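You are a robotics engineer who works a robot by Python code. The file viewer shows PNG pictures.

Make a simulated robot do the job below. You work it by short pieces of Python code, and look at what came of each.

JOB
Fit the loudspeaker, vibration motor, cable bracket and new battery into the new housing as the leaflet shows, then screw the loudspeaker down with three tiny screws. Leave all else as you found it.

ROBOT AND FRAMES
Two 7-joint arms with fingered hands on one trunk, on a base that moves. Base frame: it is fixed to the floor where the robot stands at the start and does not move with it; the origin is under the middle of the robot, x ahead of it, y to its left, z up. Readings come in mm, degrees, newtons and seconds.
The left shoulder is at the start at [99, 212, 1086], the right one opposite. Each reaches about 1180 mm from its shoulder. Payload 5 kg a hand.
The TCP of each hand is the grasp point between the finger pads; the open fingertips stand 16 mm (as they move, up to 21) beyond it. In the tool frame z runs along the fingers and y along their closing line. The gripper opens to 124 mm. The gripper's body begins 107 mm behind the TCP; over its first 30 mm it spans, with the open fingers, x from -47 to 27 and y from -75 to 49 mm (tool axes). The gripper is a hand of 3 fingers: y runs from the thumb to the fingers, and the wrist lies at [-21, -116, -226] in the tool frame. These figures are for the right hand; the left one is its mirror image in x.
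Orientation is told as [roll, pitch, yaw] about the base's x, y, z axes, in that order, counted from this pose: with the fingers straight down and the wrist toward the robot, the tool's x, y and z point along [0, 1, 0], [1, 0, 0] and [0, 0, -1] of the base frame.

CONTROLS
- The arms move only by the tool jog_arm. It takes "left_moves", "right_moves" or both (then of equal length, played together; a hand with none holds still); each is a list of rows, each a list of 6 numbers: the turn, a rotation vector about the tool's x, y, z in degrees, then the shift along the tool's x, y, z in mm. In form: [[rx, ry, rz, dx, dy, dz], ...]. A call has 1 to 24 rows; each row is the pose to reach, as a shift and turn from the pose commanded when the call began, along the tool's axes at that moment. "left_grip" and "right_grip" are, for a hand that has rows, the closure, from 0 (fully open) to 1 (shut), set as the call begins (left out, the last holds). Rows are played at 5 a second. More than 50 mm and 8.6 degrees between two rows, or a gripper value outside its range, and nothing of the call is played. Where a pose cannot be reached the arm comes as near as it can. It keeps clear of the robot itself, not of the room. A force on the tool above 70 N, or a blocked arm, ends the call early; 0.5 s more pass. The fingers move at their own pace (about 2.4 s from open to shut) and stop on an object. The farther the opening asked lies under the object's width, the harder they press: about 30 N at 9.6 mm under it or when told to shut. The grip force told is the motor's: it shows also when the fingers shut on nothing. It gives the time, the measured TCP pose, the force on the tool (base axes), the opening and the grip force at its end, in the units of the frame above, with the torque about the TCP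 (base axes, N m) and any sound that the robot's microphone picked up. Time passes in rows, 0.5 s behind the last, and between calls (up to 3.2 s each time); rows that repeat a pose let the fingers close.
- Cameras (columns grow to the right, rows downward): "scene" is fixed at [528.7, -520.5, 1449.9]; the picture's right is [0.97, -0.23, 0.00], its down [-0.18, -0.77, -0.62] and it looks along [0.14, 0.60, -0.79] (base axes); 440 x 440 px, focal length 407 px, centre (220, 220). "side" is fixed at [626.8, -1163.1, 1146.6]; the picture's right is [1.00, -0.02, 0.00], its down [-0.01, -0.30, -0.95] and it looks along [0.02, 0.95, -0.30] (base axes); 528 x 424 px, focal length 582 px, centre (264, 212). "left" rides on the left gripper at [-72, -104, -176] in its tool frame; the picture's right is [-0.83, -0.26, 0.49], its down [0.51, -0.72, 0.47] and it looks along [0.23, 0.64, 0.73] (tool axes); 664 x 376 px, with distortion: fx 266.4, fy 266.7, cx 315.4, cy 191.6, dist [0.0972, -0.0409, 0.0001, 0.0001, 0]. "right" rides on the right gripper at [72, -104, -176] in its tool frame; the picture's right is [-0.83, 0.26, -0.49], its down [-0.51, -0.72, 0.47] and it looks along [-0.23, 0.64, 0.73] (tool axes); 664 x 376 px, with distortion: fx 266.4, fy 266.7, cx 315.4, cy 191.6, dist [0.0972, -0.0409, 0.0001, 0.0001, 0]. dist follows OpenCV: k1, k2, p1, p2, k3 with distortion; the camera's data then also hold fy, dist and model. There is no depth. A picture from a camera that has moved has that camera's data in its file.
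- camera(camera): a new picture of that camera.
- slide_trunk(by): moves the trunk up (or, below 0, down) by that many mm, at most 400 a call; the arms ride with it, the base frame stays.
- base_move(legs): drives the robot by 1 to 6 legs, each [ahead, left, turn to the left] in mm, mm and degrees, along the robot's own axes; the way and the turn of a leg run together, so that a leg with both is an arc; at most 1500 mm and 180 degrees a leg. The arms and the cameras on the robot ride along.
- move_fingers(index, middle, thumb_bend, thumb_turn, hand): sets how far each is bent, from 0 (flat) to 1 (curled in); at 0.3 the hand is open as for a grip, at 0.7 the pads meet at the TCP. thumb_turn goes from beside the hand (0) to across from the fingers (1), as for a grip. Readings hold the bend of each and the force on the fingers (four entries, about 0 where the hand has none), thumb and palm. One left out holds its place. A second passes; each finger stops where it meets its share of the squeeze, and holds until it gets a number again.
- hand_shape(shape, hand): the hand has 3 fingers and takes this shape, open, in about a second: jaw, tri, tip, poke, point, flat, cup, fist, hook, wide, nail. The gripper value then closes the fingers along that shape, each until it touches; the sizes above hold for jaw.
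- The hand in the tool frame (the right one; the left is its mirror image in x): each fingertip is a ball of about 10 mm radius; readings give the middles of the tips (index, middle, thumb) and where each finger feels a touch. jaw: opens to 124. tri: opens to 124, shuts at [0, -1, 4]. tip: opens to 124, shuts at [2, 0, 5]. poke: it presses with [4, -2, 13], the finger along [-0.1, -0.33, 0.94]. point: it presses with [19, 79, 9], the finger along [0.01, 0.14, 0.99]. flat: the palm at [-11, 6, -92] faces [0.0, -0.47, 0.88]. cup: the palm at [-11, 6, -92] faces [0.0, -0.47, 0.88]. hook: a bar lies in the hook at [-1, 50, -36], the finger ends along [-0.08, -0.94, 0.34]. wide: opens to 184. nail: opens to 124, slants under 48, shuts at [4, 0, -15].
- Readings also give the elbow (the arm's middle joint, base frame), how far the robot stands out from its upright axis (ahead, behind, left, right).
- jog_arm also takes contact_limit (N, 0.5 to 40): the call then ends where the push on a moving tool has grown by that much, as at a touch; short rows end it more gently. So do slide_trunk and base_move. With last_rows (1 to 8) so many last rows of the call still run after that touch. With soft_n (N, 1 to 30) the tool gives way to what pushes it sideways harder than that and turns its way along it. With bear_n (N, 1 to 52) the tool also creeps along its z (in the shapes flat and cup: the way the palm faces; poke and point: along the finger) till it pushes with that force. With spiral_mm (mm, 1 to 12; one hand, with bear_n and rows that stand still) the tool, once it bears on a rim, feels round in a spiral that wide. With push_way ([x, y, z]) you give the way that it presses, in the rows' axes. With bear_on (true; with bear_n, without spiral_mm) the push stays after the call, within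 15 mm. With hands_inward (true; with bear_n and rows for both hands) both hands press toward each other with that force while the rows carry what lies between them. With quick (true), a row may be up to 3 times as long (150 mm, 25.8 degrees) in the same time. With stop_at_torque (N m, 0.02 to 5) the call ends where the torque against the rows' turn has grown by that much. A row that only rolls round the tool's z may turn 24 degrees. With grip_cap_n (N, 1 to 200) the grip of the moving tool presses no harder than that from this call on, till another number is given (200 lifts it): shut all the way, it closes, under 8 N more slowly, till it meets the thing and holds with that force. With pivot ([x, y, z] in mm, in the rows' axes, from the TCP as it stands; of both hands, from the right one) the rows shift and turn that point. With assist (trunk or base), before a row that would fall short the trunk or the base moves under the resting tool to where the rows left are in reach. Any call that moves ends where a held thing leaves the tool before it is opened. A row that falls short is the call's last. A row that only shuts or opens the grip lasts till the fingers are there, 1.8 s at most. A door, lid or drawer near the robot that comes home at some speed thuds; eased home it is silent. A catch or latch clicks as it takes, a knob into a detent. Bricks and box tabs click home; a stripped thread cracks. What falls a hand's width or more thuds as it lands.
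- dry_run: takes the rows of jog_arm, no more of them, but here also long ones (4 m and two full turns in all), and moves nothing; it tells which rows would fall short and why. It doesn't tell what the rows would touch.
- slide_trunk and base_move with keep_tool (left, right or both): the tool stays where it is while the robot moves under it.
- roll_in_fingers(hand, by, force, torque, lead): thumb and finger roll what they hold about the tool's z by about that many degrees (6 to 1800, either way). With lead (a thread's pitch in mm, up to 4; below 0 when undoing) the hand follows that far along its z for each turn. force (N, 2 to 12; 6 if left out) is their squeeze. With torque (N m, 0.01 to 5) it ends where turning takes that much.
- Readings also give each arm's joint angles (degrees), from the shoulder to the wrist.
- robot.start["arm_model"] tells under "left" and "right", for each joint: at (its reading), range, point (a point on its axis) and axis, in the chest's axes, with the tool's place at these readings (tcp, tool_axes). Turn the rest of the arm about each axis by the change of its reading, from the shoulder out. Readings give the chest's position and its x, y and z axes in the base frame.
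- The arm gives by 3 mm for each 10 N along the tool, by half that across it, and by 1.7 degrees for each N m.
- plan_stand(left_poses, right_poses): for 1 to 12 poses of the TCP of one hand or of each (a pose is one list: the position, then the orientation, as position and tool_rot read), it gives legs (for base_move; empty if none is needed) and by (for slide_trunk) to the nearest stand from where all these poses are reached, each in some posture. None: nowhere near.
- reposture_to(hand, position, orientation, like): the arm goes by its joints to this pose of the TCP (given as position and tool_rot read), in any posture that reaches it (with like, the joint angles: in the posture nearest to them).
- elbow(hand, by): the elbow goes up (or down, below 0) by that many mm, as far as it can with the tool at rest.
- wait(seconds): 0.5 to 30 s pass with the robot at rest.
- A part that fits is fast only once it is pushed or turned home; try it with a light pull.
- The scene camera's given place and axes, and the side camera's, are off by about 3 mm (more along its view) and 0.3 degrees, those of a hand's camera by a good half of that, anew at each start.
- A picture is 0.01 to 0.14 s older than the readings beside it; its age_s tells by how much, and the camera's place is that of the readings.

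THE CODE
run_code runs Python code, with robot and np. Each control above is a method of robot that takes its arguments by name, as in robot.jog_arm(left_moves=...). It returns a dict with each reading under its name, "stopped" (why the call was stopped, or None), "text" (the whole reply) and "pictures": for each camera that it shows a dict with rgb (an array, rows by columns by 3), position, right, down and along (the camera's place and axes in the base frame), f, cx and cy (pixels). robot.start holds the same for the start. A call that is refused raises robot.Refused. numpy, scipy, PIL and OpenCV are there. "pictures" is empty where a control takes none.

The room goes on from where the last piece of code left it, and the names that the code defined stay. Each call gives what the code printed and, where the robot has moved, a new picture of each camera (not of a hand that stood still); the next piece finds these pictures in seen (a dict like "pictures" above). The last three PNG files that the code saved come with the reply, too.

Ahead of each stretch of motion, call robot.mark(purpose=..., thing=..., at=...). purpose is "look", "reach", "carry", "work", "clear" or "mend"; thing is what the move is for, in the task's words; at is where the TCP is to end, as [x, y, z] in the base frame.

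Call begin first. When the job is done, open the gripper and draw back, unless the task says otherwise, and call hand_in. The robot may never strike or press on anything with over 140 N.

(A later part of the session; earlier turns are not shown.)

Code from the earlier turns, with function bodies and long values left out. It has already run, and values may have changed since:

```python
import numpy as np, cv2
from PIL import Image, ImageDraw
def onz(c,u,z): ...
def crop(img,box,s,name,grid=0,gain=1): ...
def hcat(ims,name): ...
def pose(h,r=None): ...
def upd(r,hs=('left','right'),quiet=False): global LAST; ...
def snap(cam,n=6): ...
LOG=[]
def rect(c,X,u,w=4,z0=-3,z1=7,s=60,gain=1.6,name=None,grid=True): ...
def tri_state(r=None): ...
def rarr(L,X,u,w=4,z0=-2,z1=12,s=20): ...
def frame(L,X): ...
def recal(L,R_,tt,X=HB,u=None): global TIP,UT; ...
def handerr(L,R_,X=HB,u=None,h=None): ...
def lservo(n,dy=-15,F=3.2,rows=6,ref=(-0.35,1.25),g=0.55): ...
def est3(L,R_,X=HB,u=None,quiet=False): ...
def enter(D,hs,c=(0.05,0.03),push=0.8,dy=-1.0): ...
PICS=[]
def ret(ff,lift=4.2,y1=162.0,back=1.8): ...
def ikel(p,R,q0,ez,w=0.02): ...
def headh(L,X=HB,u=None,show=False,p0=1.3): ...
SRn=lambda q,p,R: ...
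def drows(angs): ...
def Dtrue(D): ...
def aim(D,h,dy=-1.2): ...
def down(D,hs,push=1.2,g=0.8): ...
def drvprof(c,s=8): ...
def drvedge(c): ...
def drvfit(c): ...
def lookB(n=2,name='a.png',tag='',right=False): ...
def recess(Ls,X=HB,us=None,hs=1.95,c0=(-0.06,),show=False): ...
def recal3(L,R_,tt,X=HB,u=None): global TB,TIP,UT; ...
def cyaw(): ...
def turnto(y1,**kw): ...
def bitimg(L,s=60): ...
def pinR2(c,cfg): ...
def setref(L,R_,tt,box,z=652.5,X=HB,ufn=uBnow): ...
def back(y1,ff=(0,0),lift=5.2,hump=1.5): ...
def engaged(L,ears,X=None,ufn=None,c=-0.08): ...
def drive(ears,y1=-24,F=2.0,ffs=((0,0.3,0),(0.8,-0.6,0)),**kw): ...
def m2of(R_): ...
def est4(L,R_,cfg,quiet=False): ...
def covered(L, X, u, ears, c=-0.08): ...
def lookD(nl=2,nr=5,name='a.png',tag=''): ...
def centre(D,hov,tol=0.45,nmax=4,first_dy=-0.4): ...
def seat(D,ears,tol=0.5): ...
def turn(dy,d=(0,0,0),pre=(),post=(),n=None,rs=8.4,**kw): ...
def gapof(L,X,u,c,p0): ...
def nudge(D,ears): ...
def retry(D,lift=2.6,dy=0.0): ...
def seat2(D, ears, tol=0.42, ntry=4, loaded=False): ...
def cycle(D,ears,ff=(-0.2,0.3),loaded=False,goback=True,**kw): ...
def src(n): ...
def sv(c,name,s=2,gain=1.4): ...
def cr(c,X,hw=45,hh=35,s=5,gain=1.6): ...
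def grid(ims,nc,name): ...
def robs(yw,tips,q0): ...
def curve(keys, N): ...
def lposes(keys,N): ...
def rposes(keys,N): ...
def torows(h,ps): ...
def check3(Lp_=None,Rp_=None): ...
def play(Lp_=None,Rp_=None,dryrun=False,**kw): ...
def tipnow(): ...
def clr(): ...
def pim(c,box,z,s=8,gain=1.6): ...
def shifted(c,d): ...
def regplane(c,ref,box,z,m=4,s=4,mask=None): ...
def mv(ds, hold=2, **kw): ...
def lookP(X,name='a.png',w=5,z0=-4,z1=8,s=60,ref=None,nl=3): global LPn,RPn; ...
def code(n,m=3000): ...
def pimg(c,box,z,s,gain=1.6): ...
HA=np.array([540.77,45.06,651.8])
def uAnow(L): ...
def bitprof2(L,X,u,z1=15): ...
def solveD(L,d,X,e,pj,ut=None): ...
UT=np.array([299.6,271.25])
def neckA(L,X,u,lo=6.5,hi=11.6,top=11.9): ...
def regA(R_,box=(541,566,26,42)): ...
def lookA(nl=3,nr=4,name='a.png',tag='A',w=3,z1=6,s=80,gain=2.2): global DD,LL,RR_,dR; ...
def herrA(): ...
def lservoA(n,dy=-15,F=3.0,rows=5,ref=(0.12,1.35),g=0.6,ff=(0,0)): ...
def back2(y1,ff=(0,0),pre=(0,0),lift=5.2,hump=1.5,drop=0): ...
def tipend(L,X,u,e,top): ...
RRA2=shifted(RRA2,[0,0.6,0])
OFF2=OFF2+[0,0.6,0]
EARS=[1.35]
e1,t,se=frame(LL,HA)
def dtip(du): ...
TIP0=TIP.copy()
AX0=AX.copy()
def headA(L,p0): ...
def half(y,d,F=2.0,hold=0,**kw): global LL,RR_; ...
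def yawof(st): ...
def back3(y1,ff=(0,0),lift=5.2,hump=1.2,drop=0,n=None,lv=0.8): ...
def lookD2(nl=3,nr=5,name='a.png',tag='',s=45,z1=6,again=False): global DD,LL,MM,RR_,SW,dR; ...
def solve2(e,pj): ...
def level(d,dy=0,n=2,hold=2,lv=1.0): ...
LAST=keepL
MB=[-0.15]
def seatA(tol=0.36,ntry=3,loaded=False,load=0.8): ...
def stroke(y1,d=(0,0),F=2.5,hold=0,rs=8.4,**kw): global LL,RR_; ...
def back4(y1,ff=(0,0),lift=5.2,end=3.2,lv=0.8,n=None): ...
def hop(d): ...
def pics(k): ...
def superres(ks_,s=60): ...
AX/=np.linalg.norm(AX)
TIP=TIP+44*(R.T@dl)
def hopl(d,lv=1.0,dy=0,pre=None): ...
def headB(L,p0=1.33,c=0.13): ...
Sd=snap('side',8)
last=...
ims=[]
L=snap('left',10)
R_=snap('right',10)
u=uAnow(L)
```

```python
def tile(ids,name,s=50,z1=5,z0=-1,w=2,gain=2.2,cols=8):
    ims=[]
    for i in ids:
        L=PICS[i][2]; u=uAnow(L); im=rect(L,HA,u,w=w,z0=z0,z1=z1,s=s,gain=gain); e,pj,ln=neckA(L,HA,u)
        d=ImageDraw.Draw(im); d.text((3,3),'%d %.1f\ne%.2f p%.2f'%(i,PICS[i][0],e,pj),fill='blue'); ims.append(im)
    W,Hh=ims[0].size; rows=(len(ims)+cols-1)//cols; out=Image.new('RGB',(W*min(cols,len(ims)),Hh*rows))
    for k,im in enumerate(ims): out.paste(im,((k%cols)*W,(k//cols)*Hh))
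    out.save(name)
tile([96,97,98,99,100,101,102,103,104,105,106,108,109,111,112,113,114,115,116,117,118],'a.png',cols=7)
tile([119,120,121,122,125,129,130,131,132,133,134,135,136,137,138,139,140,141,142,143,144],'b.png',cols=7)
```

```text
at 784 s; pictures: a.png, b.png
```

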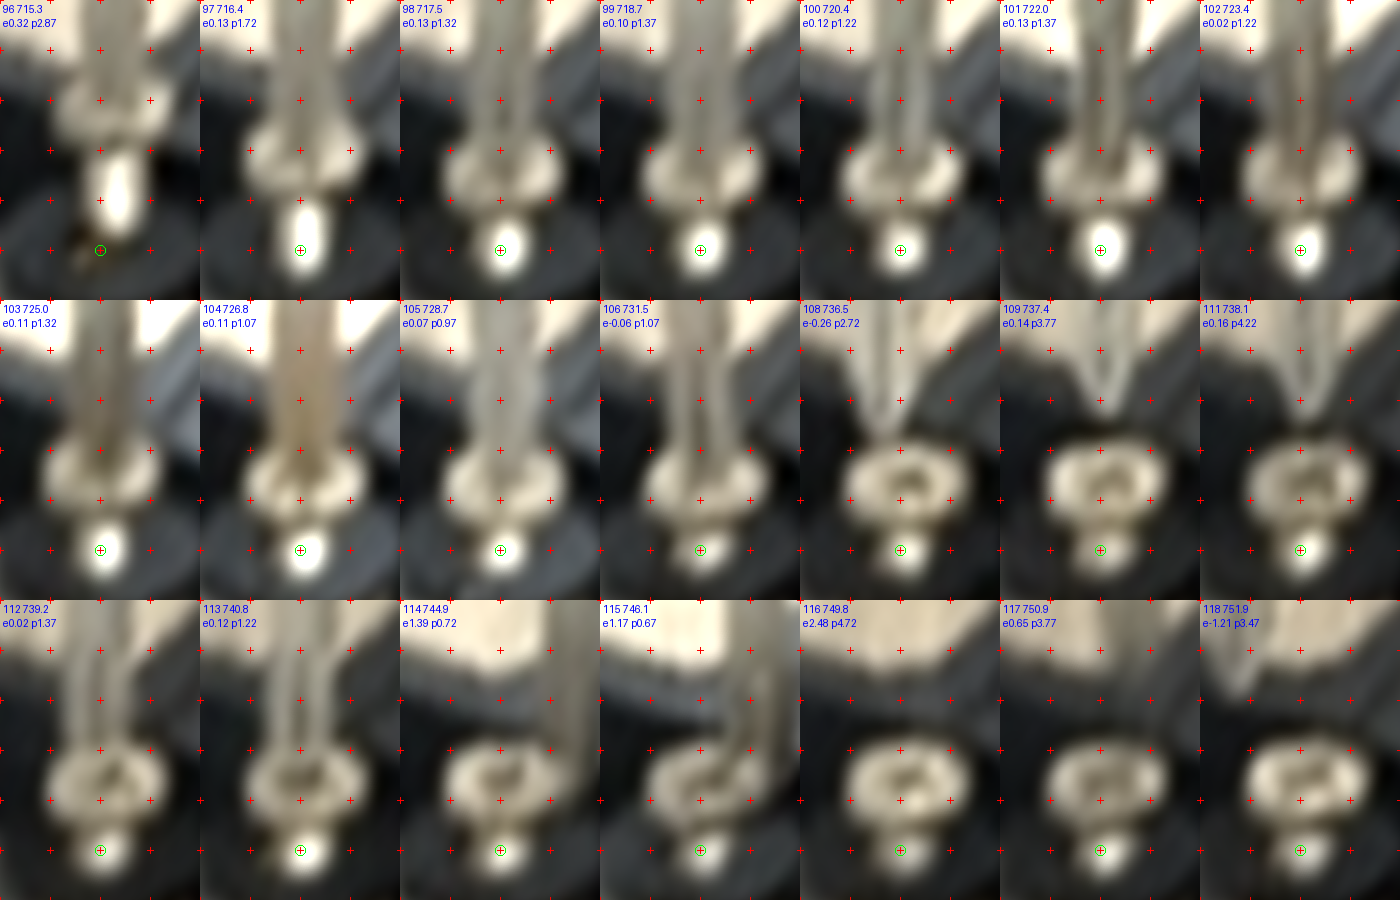

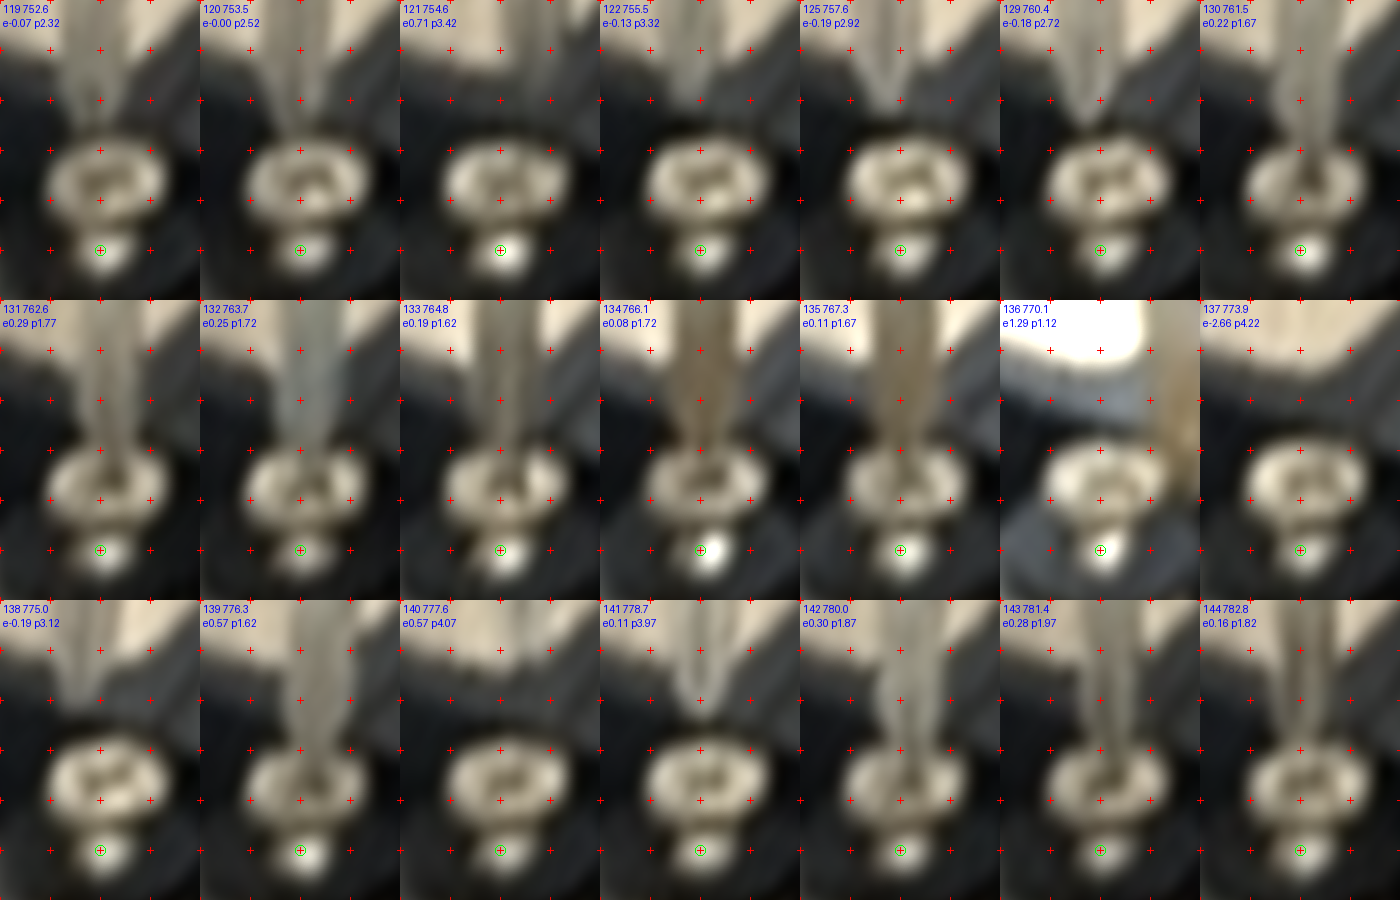

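```python
def yawR(R_):
    # hand yaw from the camera axes, relative to the present picture
    a=np.array(R_['along'],float); b=np.array(Rnow_['along'],float)
    return cyaw()+(np.degrees(np.arctan2(a[1],a[0])-np.arctan2(b[1],b[0]))+180)%360-180
Rnow_=snap('right',2)
def est(L,R_,yaw):
    u=uAnow(L); e,pj,ln=neckA(L,HA,u); pt,ratio,et=tipend(L,HA,u,e,EARS[0]+0.85); pn=pj
    if ratio<0.6 and abs(et-e)<0.3: pj=pt; e=(e+et)/2
    d,q=regplane(shifted(R_,OFF2),RRA2,(548,585,26,47),653.2,m=4); M=m2of(R_)
    e1,t,se=frame(L,HA); ce=np.sqrt(1-se*se); y=np.radians(yaw-114); md=np.array([np.cos(y),np.sin(y),0]); mn=np.array([np.sin(y),-np.cos(y),0])
    tip=lambda tt:HA+e*e1+tt*t+np.array([0,0,(pj+se*tt)/ce])
    sw=lambda tt:tip(tt)-onz(d,UT,tip(tt)[2])
    a,b=sw(0)@md,sw(1)@md; tt=((M-1.26)/0.83+MB[0]-a)/(b-a); S=sw(tt)
    return dict(e=e,pj=pj,pn=pn,ln=ln,M=M,t=tt,h=tip(tt)[2]-HA[2],sw=(S@md,S@mn),q=q,k=b-a,camz=R_['position'][2],dz=d['position'][2])
for i in list(range(108,114))+list(range(117,132))+list(range(138,146)):
    L,R_=PICS[i][2:4]; y=yawR(R_); o=est(L,R_,y); F=PICS[i][5]
    print(i,'yaw %.0f'%y,'e %.2f pj %.2f (%.2f) ln %.3f m2 %.2f | t %.2f h %.2f'%(o['e'],o['pj'],o['pn'],o['ln'],o['M'],o['t'],o['h']),'sw',np.round(o['sw'],2),o['q'],'k %.2f'%o['k'],'camz %.1f'%o['camz'],'Fz',None if F is None else F[2])
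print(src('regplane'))
```

```text
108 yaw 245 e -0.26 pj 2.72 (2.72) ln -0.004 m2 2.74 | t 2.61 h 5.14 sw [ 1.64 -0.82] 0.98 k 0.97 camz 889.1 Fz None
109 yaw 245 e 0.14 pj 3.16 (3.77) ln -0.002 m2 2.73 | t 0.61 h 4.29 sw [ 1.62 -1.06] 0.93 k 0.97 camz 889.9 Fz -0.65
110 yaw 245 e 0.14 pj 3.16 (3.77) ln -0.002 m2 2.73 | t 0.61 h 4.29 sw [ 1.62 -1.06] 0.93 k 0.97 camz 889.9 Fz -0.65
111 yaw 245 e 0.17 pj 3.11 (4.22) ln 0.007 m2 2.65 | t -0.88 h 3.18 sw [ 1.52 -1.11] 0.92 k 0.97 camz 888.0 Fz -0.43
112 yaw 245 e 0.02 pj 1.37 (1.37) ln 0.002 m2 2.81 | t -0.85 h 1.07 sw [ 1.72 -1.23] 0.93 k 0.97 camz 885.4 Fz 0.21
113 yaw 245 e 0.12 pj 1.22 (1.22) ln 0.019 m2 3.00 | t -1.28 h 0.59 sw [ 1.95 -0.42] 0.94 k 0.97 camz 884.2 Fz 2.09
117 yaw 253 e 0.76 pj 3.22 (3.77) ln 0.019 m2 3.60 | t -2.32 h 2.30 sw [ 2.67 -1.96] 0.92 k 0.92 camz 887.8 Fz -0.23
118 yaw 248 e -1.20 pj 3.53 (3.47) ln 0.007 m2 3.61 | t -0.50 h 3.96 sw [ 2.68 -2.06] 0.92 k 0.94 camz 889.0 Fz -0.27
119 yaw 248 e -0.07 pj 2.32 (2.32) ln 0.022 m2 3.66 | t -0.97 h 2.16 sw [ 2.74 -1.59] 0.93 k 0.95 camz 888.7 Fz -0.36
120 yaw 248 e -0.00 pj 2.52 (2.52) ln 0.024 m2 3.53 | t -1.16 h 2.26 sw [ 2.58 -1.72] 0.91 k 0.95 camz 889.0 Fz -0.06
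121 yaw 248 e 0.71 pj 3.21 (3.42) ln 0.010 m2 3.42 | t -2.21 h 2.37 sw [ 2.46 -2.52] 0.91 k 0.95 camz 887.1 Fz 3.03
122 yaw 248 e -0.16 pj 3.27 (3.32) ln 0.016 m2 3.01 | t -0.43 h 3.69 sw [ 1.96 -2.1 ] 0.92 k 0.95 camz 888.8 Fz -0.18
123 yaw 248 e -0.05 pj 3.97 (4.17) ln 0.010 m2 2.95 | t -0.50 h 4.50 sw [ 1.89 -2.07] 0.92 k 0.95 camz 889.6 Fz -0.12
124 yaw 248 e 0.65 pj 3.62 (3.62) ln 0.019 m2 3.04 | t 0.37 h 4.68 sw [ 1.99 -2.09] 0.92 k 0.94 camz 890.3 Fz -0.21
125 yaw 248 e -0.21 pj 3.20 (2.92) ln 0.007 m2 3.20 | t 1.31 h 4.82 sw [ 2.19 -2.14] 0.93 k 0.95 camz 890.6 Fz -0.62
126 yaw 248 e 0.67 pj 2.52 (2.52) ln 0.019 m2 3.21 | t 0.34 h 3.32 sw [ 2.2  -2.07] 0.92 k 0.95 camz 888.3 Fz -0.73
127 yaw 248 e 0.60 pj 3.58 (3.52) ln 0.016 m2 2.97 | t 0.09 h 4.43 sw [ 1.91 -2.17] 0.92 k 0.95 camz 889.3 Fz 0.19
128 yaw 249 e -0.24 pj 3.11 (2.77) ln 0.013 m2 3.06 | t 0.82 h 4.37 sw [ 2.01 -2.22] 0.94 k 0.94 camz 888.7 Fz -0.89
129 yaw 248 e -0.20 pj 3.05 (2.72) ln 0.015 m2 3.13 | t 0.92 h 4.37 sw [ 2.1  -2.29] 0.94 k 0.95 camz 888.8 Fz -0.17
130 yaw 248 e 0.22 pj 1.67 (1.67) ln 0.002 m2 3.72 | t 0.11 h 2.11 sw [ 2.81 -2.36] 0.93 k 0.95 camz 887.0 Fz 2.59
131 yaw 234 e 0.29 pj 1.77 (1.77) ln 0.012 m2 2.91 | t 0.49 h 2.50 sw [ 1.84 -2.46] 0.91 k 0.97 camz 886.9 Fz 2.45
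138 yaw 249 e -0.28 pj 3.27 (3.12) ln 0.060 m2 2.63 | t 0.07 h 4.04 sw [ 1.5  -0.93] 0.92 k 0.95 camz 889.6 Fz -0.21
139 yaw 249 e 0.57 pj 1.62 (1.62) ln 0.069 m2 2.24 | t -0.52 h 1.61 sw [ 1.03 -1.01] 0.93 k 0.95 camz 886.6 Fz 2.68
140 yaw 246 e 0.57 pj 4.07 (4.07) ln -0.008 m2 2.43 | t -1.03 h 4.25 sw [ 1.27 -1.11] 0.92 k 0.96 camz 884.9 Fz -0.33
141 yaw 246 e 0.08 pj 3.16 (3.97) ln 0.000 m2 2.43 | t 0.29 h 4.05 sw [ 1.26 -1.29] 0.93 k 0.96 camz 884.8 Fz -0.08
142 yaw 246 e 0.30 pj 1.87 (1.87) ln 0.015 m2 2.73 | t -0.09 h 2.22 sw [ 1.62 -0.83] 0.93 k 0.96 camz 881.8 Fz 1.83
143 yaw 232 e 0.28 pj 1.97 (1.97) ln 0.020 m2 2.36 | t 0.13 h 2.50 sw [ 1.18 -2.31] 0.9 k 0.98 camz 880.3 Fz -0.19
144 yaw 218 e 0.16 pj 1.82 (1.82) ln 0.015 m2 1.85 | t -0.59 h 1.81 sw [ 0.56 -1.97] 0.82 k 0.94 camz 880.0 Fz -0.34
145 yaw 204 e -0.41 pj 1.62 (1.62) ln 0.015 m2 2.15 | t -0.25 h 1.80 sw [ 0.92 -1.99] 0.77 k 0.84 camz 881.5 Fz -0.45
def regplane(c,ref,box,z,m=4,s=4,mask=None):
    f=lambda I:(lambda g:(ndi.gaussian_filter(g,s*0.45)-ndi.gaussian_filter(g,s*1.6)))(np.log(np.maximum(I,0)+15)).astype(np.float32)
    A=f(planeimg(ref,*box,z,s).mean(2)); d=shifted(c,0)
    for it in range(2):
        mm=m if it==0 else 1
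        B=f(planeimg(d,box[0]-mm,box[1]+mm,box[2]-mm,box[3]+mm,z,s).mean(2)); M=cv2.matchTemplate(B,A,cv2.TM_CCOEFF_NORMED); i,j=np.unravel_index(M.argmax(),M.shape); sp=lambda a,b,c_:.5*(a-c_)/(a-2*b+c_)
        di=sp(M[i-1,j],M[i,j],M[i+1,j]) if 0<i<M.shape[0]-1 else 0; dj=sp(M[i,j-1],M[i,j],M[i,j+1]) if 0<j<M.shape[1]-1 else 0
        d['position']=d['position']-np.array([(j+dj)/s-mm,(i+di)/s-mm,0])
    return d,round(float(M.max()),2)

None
at 784 s; pictures: none, as the robot has not moved
```

```python
for r in LOG:
    if isinstance(r,dict) and r.get('t',0)>757:
        p,R=pose('right',r); print(r['t'],(p+R@TIP).round(2),(R@AX)[:2].round(3),r.get('right_mean force'),np.array(r['right_finger forces'])[[0,1,4]],r['right_width'],r['right_fingertips'],r['right_touch'])
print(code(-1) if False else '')
ims=[]
for i in (141,140,142,143,144,145):
    L=PICS[i][2]; ims.append(rect(L,HA,uAnow(L),w=2,z0=-1,z1=4,s=70,gain=2.4))
hcat(ims,'a.png')
```

```text
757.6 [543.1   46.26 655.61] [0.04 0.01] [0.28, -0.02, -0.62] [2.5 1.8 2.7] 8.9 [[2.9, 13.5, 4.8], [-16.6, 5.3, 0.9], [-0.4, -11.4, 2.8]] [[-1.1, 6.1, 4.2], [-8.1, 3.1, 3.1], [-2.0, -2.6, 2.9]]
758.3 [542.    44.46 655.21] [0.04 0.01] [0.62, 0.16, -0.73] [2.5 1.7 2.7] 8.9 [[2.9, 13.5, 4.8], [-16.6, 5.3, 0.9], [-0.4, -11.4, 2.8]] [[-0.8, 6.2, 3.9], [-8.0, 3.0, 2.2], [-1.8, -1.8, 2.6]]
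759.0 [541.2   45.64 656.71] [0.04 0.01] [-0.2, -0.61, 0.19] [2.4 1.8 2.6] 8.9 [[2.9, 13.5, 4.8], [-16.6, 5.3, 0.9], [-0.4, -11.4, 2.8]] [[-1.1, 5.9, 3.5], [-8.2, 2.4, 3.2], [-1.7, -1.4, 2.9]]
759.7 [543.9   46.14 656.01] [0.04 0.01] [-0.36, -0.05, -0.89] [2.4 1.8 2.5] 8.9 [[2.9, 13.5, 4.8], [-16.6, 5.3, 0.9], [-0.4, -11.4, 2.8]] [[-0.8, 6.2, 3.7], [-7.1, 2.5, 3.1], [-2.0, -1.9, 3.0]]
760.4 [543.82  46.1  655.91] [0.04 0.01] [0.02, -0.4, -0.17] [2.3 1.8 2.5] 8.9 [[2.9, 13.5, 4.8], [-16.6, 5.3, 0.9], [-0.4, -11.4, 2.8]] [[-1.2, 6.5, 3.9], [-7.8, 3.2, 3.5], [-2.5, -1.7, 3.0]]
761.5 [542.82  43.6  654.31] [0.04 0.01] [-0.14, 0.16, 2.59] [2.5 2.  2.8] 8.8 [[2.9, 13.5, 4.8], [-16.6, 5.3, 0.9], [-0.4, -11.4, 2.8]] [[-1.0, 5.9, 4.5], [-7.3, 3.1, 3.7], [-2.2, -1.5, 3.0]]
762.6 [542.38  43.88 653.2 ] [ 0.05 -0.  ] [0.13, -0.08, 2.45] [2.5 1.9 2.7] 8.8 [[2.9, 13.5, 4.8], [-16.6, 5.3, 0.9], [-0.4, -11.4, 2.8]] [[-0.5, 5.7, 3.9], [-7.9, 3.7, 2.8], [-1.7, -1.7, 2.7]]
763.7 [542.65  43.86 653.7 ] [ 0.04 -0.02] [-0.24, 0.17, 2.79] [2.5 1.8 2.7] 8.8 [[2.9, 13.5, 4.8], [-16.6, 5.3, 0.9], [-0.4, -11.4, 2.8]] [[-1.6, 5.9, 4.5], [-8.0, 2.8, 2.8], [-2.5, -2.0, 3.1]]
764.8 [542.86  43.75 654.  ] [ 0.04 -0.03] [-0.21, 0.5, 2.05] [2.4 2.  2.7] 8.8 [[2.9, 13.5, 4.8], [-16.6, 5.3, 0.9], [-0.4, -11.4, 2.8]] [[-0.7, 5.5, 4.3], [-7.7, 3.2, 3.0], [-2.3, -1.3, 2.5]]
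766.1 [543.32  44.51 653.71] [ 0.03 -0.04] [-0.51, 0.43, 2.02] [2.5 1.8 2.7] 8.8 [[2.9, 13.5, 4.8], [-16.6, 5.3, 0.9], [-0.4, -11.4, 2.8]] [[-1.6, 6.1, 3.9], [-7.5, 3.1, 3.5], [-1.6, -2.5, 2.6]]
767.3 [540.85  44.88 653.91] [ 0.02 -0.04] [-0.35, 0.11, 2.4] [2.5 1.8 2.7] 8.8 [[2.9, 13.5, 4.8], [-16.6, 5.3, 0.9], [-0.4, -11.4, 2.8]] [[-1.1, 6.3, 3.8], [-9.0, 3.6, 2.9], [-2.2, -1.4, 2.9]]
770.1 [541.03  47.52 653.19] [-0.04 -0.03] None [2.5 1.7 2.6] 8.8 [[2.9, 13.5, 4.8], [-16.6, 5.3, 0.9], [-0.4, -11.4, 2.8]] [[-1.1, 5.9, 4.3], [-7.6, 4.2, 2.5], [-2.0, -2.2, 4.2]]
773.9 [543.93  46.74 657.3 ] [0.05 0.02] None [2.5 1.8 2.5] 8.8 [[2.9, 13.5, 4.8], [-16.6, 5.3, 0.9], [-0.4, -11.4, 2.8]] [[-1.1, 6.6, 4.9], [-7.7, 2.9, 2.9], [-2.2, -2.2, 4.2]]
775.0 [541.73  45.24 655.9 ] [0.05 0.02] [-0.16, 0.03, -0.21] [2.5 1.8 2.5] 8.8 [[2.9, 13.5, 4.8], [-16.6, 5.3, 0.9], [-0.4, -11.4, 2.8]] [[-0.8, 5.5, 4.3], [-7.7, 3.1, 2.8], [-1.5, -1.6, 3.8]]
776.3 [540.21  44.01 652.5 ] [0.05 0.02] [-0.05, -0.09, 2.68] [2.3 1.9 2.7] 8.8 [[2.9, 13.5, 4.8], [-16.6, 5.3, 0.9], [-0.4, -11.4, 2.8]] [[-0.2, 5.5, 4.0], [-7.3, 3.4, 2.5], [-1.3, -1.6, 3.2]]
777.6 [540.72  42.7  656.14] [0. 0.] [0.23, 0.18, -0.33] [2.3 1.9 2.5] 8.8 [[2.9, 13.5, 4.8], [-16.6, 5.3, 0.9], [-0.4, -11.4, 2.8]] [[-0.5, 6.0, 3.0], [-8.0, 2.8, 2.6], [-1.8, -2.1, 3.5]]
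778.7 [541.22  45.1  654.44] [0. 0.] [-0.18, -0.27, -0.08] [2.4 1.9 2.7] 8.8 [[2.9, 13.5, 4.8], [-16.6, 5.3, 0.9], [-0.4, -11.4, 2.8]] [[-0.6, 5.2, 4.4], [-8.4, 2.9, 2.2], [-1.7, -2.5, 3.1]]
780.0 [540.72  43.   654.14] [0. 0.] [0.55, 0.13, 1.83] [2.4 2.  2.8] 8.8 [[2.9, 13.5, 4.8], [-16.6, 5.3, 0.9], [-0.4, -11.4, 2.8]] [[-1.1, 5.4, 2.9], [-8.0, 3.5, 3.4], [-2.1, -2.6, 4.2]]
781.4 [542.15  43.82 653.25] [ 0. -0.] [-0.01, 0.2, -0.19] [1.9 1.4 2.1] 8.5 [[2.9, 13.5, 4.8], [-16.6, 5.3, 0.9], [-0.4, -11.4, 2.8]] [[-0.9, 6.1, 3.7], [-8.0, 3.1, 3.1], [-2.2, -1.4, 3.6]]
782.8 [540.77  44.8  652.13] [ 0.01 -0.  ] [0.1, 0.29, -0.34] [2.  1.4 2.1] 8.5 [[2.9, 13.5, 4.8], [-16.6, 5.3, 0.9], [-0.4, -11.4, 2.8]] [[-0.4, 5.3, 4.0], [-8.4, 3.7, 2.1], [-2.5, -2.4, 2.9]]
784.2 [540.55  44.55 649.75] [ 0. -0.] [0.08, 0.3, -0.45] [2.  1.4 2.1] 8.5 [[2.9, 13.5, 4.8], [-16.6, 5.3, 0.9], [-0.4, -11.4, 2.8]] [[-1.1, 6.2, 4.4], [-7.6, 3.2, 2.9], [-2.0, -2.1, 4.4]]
at 784 s; pictures: a.png
```

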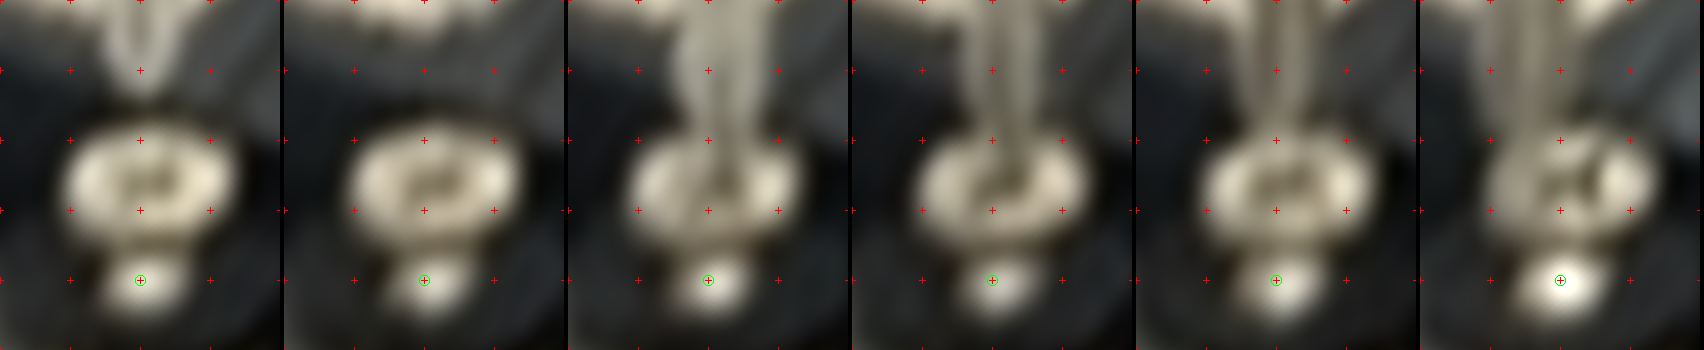

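```python
import linecache
ks=sorted([int(k[4:]) for k in linecache.cache if k.startswith('code') and k[4:].isdigit()]); print(ks[-20:])
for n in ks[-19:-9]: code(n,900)
```

```text
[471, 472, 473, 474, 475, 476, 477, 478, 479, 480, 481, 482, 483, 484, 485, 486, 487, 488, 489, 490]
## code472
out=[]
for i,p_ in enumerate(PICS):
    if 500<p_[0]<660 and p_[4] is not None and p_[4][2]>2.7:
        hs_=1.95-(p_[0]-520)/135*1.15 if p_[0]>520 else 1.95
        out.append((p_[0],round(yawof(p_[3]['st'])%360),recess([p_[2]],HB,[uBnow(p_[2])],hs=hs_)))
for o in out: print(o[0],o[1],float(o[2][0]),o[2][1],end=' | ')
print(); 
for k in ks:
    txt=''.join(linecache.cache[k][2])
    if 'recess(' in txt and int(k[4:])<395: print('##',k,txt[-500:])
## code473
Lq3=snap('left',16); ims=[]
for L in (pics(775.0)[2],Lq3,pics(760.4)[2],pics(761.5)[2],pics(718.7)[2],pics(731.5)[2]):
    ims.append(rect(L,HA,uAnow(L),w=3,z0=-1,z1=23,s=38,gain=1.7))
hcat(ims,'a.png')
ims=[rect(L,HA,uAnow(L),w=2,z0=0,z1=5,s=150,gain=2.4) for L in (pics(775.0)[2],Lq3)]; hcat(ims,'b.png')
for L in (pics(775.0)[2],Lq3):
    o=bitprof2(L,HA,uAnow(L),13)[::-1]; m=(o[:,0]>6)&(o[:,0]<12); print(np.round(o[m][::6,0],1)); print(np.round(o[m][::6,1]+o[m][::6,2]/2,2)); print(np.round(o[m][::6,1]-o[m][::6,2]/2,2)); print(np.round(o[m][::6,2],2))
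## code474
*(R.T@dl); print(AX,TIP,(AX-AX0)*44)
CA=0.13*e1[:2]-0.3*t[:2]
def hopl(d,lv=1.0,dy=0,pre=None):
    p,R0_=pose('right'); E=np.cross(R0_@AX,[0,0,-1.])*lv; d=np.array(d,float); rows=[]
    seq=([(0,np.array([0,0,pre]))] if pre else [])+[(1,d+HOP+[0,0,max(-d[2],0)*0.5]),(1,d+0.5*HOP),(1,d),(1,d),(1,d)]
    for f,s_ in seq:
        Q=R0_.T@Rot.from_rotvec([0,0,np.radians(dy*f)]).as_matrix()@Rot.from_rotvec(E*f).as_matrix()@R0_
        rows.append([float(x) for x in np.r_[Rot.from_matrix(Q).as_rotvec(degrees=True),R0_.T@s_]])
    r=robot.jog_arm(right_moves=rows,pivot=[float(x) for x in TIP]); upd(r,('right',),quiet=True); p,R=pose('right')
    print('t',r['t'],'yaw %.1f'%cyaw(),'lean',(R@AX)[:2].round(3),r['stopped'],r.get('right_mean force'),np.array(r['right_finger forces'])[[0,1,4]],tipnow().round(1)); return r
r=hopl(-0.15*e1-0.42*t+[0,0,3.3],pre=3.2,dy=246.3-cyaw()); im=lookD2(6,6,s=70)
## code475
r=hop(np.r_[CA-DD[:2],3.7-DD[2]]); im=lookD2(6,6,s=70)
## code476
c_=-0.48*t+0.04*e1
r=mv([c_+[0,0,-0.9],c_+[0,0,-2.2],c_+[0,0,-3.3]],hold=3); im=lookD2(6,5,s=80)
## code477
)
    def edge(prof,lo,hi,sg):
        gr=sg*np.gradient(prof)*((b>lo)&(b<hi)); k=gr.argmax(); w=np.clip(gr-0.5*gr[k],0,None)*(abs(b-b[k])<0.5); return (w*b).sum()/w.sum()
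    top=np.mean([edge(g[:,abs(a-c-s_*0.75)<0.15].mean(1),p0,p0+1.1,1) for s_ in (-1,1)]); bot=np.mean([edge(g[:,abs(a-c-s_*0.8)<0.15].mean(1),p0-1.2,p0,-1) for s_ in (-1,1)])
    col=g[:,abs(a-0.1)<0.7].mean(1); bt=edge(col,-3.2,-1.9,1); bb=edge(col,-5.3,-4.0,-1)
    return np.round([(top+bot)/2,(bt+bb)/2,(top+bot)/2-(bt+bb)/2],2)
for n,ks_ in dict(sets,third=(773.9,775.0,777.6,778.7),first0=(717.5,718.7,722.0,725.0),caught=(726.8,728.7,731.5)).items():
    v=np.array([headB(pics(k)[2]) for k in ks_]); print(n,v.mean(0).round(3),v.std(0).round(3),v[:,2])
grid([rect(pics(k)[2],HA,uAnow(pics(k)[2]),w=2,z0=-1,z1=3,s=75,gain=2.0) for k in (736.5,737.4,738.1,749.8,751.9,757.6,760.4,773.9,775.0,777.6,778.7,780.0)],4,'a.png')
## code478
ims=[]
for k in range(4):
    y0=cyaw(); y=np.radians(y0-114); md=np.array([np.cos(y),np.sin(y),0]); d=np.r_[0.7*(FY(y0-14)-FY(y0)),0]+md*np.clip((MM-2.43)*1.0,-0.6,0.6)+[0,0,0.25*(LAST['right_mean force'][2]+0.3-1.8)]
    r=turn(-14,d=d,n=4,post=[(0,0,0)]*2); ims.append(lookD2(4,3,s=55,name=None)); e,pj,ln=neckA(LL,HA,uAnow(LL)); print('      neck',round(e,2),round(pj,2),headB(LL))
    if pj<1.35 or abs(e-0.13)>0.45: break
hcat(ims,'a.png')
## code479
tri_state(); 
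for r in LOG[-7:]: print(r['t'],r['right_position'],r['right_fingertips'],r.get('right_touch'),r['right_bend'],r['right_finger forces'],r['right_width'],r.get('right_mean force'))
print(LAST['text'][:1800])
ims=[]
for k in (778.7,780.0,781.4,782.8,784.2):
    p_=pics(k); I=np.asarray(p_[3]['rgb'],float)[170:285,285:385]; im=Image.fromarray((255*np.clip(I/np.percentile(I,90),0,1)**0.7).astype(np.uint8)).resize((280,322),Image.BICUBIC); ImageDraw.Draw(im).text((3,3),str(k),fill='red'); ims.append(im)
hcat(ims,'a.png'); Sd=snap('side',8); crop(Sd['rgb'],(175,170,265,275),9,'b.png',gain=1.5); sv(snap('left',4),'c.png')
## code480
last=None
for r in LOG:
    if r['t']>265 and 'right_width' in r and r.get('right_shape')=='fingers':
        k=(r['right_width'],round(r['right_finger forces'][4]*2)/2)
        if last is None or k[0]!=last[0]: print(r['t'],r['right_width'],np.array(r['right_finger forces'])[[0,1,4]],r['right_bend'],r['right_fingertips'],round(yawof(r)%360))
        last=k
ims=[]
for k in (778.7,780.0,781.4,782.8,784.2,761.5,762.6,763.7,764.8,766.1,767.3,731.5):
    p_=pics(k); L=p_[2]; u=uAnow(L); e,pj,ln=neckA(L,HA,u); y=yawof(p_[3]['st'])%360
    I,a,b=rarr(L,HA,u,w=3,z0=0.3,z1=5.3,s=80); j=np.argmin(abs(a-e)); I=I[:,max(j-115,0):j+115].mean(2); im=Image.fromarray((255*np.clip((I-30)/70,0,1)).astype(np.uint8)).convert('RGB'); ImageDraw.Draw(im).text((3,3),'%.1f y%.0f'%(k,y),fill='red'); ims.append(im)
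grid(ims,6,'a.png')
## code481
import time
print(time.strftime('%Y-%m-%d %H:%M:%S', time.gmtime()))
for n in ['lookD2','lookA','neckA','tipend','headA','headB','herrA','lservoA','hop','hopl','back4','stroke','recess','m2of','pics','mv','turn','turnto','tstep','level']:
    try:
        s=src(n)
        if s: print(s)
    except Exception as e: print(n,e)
at 784 s; pictures: none, as the robot has not moved
```

```python
TIP=TIP-1.5*AX; MB[0]=-0.63; CA=0.10*e1[:2]
robot.mark(purpose='mend',thing='screwdriver back into the second screw',at=[544,43,700])
r=back4(246.3,ff=(-1.05,0.78),lift=3.2,end=2.7,lv=0.8)
r=robot.move_fingers(hand='right',thumb_bend=0.735); upd(r,('right',),quiet=True); print(r['right_finger forces'],r['right_width'],r['right_bend'])
im=lookD2(6,8,s=70)
```

```text
BACK t 786.0 yaw 246.2 lean [-0.  0.] None ff [2.  1.5 2.2] tip [539.9  41.4 656.7] elbow [551.7, -219.4, 1091.4] []
[4.0, 2.3, 0.1, 0.1, 3.9, 0.0] 7.4 [0.66, 0.7, 0.71, 1.0]
code445:2: RuntimeWarning: Mean of empty slice.
  I,a,b=rarr(L,X,u,w=3,z0=-1,z1=5); g=ndi.gaussian_filter(I[...,0],1.0); c=g[:,abs(a-e)<0.15].mean(1)[::-1]; b=b[::-1]
Traceback (most recent call last):
  File "code491", line 5, in <module>
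    im=lookD2(6,8,s=70)
  File "code454", line 4, in lookD2
    u=uAnow(LL); e,pj,ln=neckA(LL,HA,u); pt,ratio,et=tipend(LL,HA,u,e,EARS[0]+0.85)
                                                     ~~~~~~^^^^^^^^^^^^^^^^^^^^^^^^
  File "code445", line 5, in tipend
    lo=c[(b>pe-0.5)&(b<pe)].min(); hi=c[(b>pe)&(b<pe+0.6)].max()
ValueError: zero-size array to reduction operation minimum which has no identity
at 787 s; pictures: scene, right, side
```

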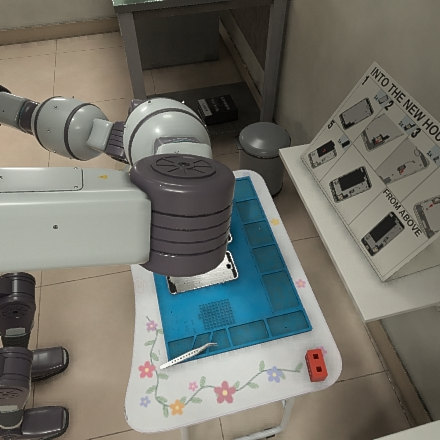

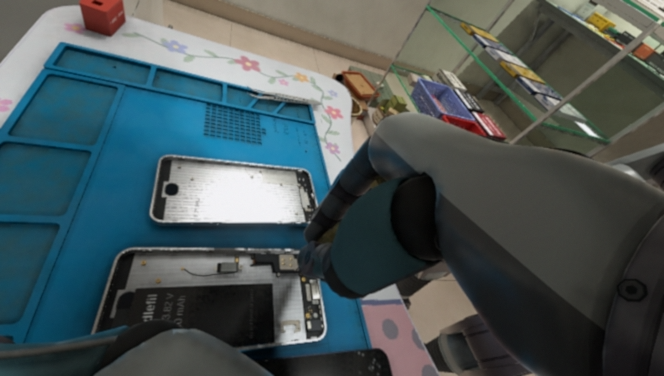

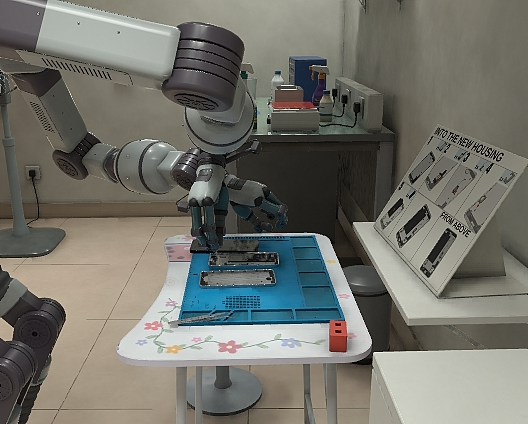

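```python
print(LAST['text'][LAST['text'].find('right_position'):][:900])
L=snap('left',8); R_=snap('right',8)
sv(L,'a.png',2,1.5); rect(L,HA,uAnow(L),w=12,z0=-4,z1=24,s=28,gain=1.8,name='b.png'); crop(R_['rgb'],(270,130,420,300),6,'c.png',gain=2.0)
tri_state()
```

```text
right_position: [544.0, 42.3, 702.9]
right_tool_rot: [10.2, -3.2, -114.2]
right_wrist_force: [-0.1, -0.4, -1.0]
right_mean force: [-0.23, -0.13, -0.18]
right_ft_torque: [0.01, -0.01, -0.01]
right_width: 7.4
right_grasp_force: 5.5
right_shape: fingers
right_bend: [0.66, 0.7, 0.71, 1.0]
right_finger forces: [4.0, 2.3, 0.1, 0.1, 3.9, 0.0]
right_fingertips: [[3.4, 15.0, 5.0], [-14.8, 9.5, 3.7], [1.1, -6.6, 1.8]]
right_touch: [[-0.4, 8.8, 4.3], [-7.7, 6.8, 3.5], [-0.3, 0.9, 4.4]]
right_joint angles: [110.3, 5.0, -113.4, 96.2, 88.4, -106.9, -147.2]
right_elbow: [551.7, -219.4, 1091.4]
trunk travel left (down, up): [-385.0, 179.0]
robot x, y, heading: [3.0, -4.3, -0.1]
stands out: [715.0, 275.0, 591.0, 296.0]
chest position: [63.0, -0.8, 1200.8]
chest axes: [[0.8605, 0.0, -0.5095], [0.0, 1.0, 0.0], [0.5095, 0.0, 0.8605]]
centre [-3.2  4.9] gaps im,mt,ti [102. 132. 126.] ff [4.  2.3 3.9] normal [-0.03 -0.14  0.99]
at 787 s; pictures: a.png, b.png, c.png
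```

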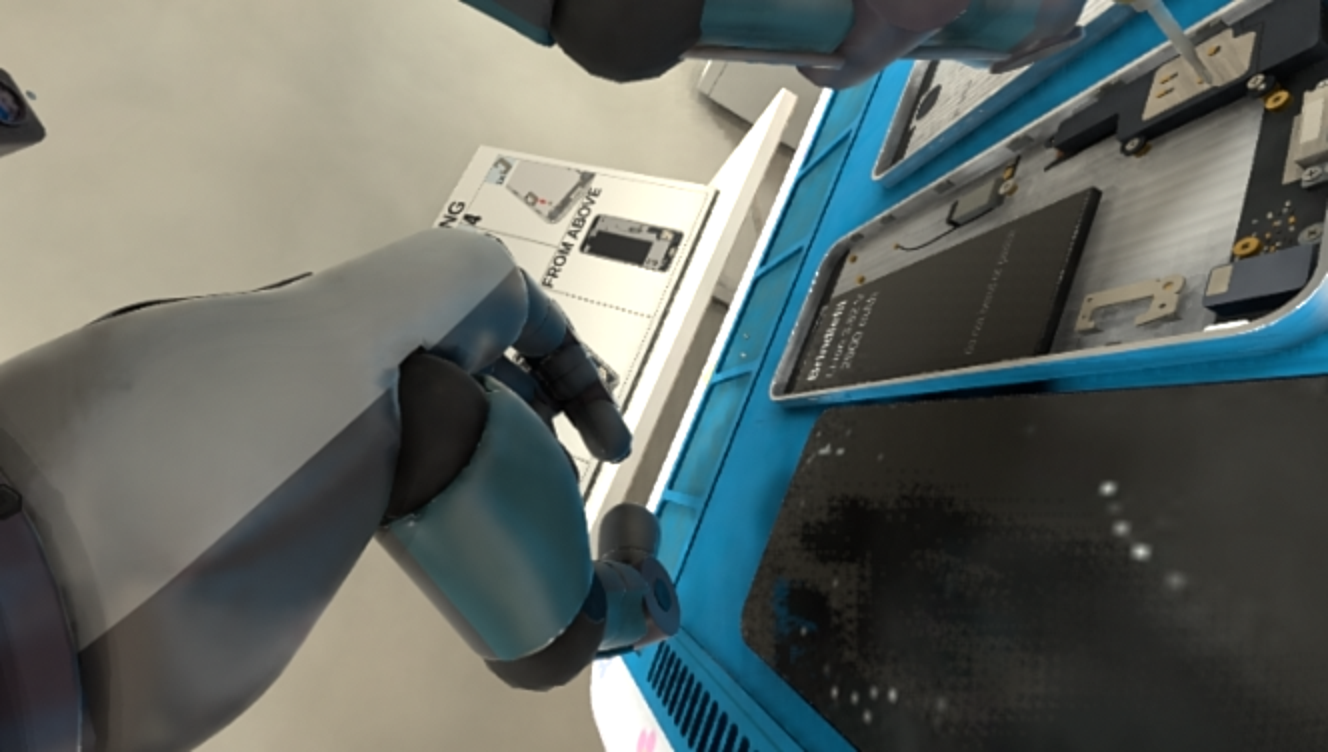

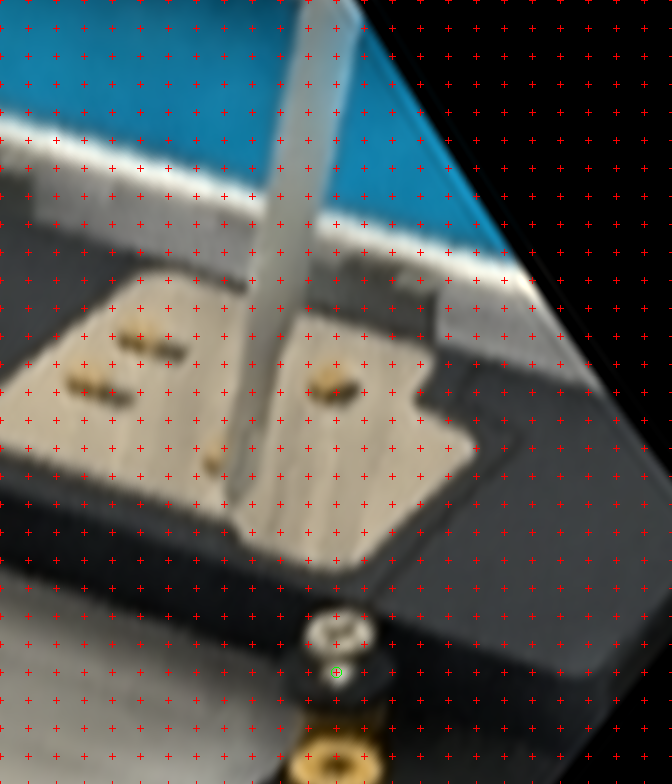

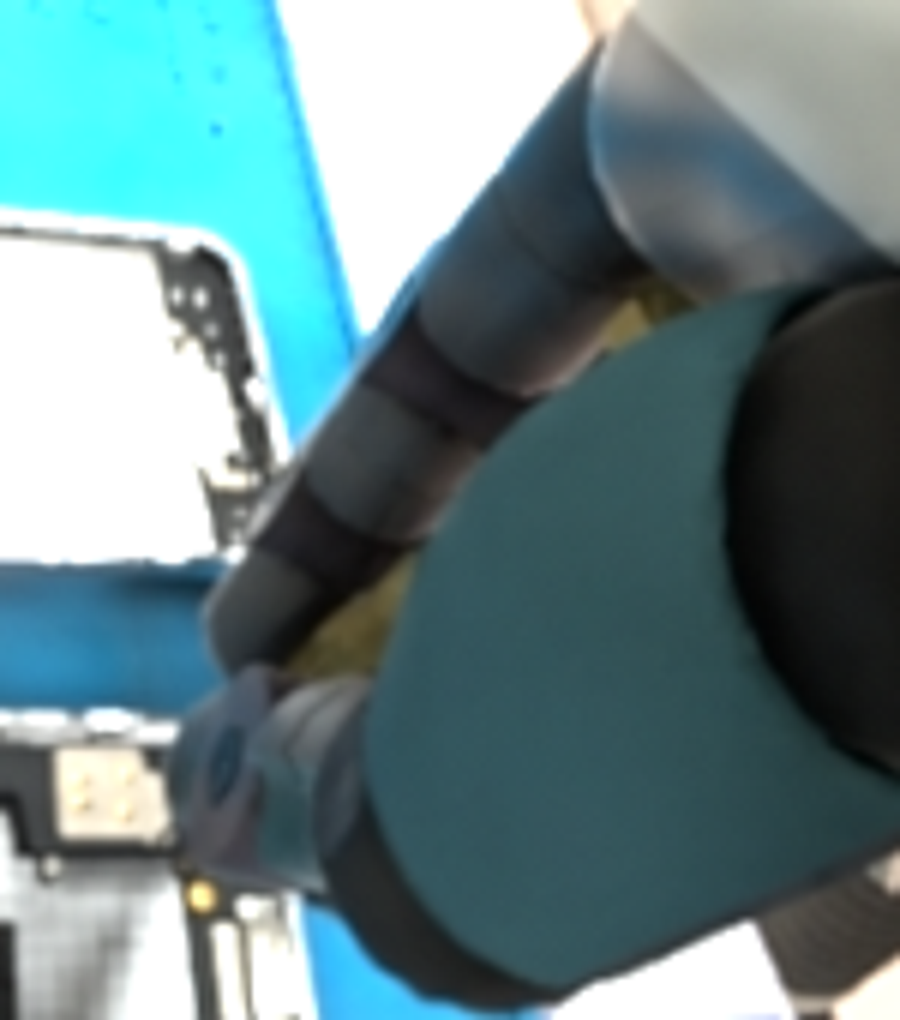

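```python
R_=snap('right',20); Sd=snap('side',12); Sc=snap('scene',6)
def gam(I,box,s,name=None,pc=90,g=0.7):
    x0,y0,x1,y1=box; A=np.asarray(I,float)[y0:y1,x0:x1]; im=Image.fromarray((255*np.clip(A/np.percentile(A,pc),0,1)**g).astype(np.uint8)).resize(((x1-x0)*s,(y1-y0)*s),Image.BICUBIC)
    if name: im.save(name)
    return im
hcat([gam(PICS[141][3]['rgb'],(285,170,395,285),7,pc=75),gam(R_['rgb'],(285,170,395,285),7,pc=75)],'a.png')
crop(Sd['rgb'],(175,170,255,270),10,'b.png',gain=1.6)
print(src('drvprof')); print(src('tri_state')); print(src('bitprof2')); print(TIP,AX,TIP0,AX0)
```

```text
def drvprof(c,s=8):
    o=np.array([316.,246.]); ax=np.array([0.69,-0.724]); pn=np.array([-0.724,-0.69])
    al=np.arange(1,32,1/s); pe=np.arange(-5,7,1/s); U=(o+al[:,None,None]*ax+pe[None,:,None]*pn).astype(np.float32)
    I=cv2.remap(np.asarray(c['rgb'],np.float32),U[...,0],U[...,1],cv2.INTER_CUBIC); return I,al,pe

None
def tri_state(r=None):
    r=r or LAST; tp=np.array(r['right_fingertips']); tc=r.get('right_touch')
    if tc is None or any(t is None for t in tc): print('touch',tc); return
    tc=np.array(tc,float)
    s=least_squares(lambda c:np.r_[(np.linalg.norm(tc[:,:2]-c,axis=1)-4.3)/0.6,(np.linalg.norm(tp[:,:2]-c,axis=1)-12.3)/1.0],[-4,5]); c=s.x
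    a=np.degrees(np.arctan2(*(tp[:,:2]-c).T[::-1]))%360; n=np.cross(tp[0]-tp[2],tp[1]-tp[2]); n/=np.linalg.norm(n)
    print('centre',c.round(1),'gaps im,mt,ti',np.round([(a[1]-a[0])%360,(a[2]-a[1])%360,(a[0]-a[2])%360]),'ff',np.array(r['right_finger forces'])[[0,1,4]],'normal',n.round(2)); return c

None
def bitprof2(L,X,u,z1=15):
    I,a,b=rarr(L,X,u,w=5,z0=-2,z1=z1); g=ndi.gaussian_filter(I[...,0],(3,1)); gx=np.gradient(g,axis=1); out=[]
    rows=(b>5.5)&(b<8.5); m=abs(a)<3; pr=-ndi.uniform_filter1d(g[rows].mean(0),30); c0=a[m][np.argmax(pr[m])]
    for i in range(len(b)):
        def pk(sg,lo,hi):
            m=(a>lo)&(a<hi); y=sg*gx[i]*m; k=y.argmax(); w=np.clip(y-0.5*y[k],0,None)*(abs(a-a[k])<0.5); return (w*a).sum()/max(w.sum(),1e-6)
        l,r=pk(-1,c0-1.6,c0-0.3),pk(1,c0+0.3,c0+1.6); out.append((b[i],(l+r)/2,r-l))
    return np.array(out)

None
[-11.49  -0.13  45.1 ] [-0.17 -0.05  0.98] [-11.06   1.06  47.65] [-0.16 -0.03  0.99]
at 787 s; pictures: a.png, b.png
```

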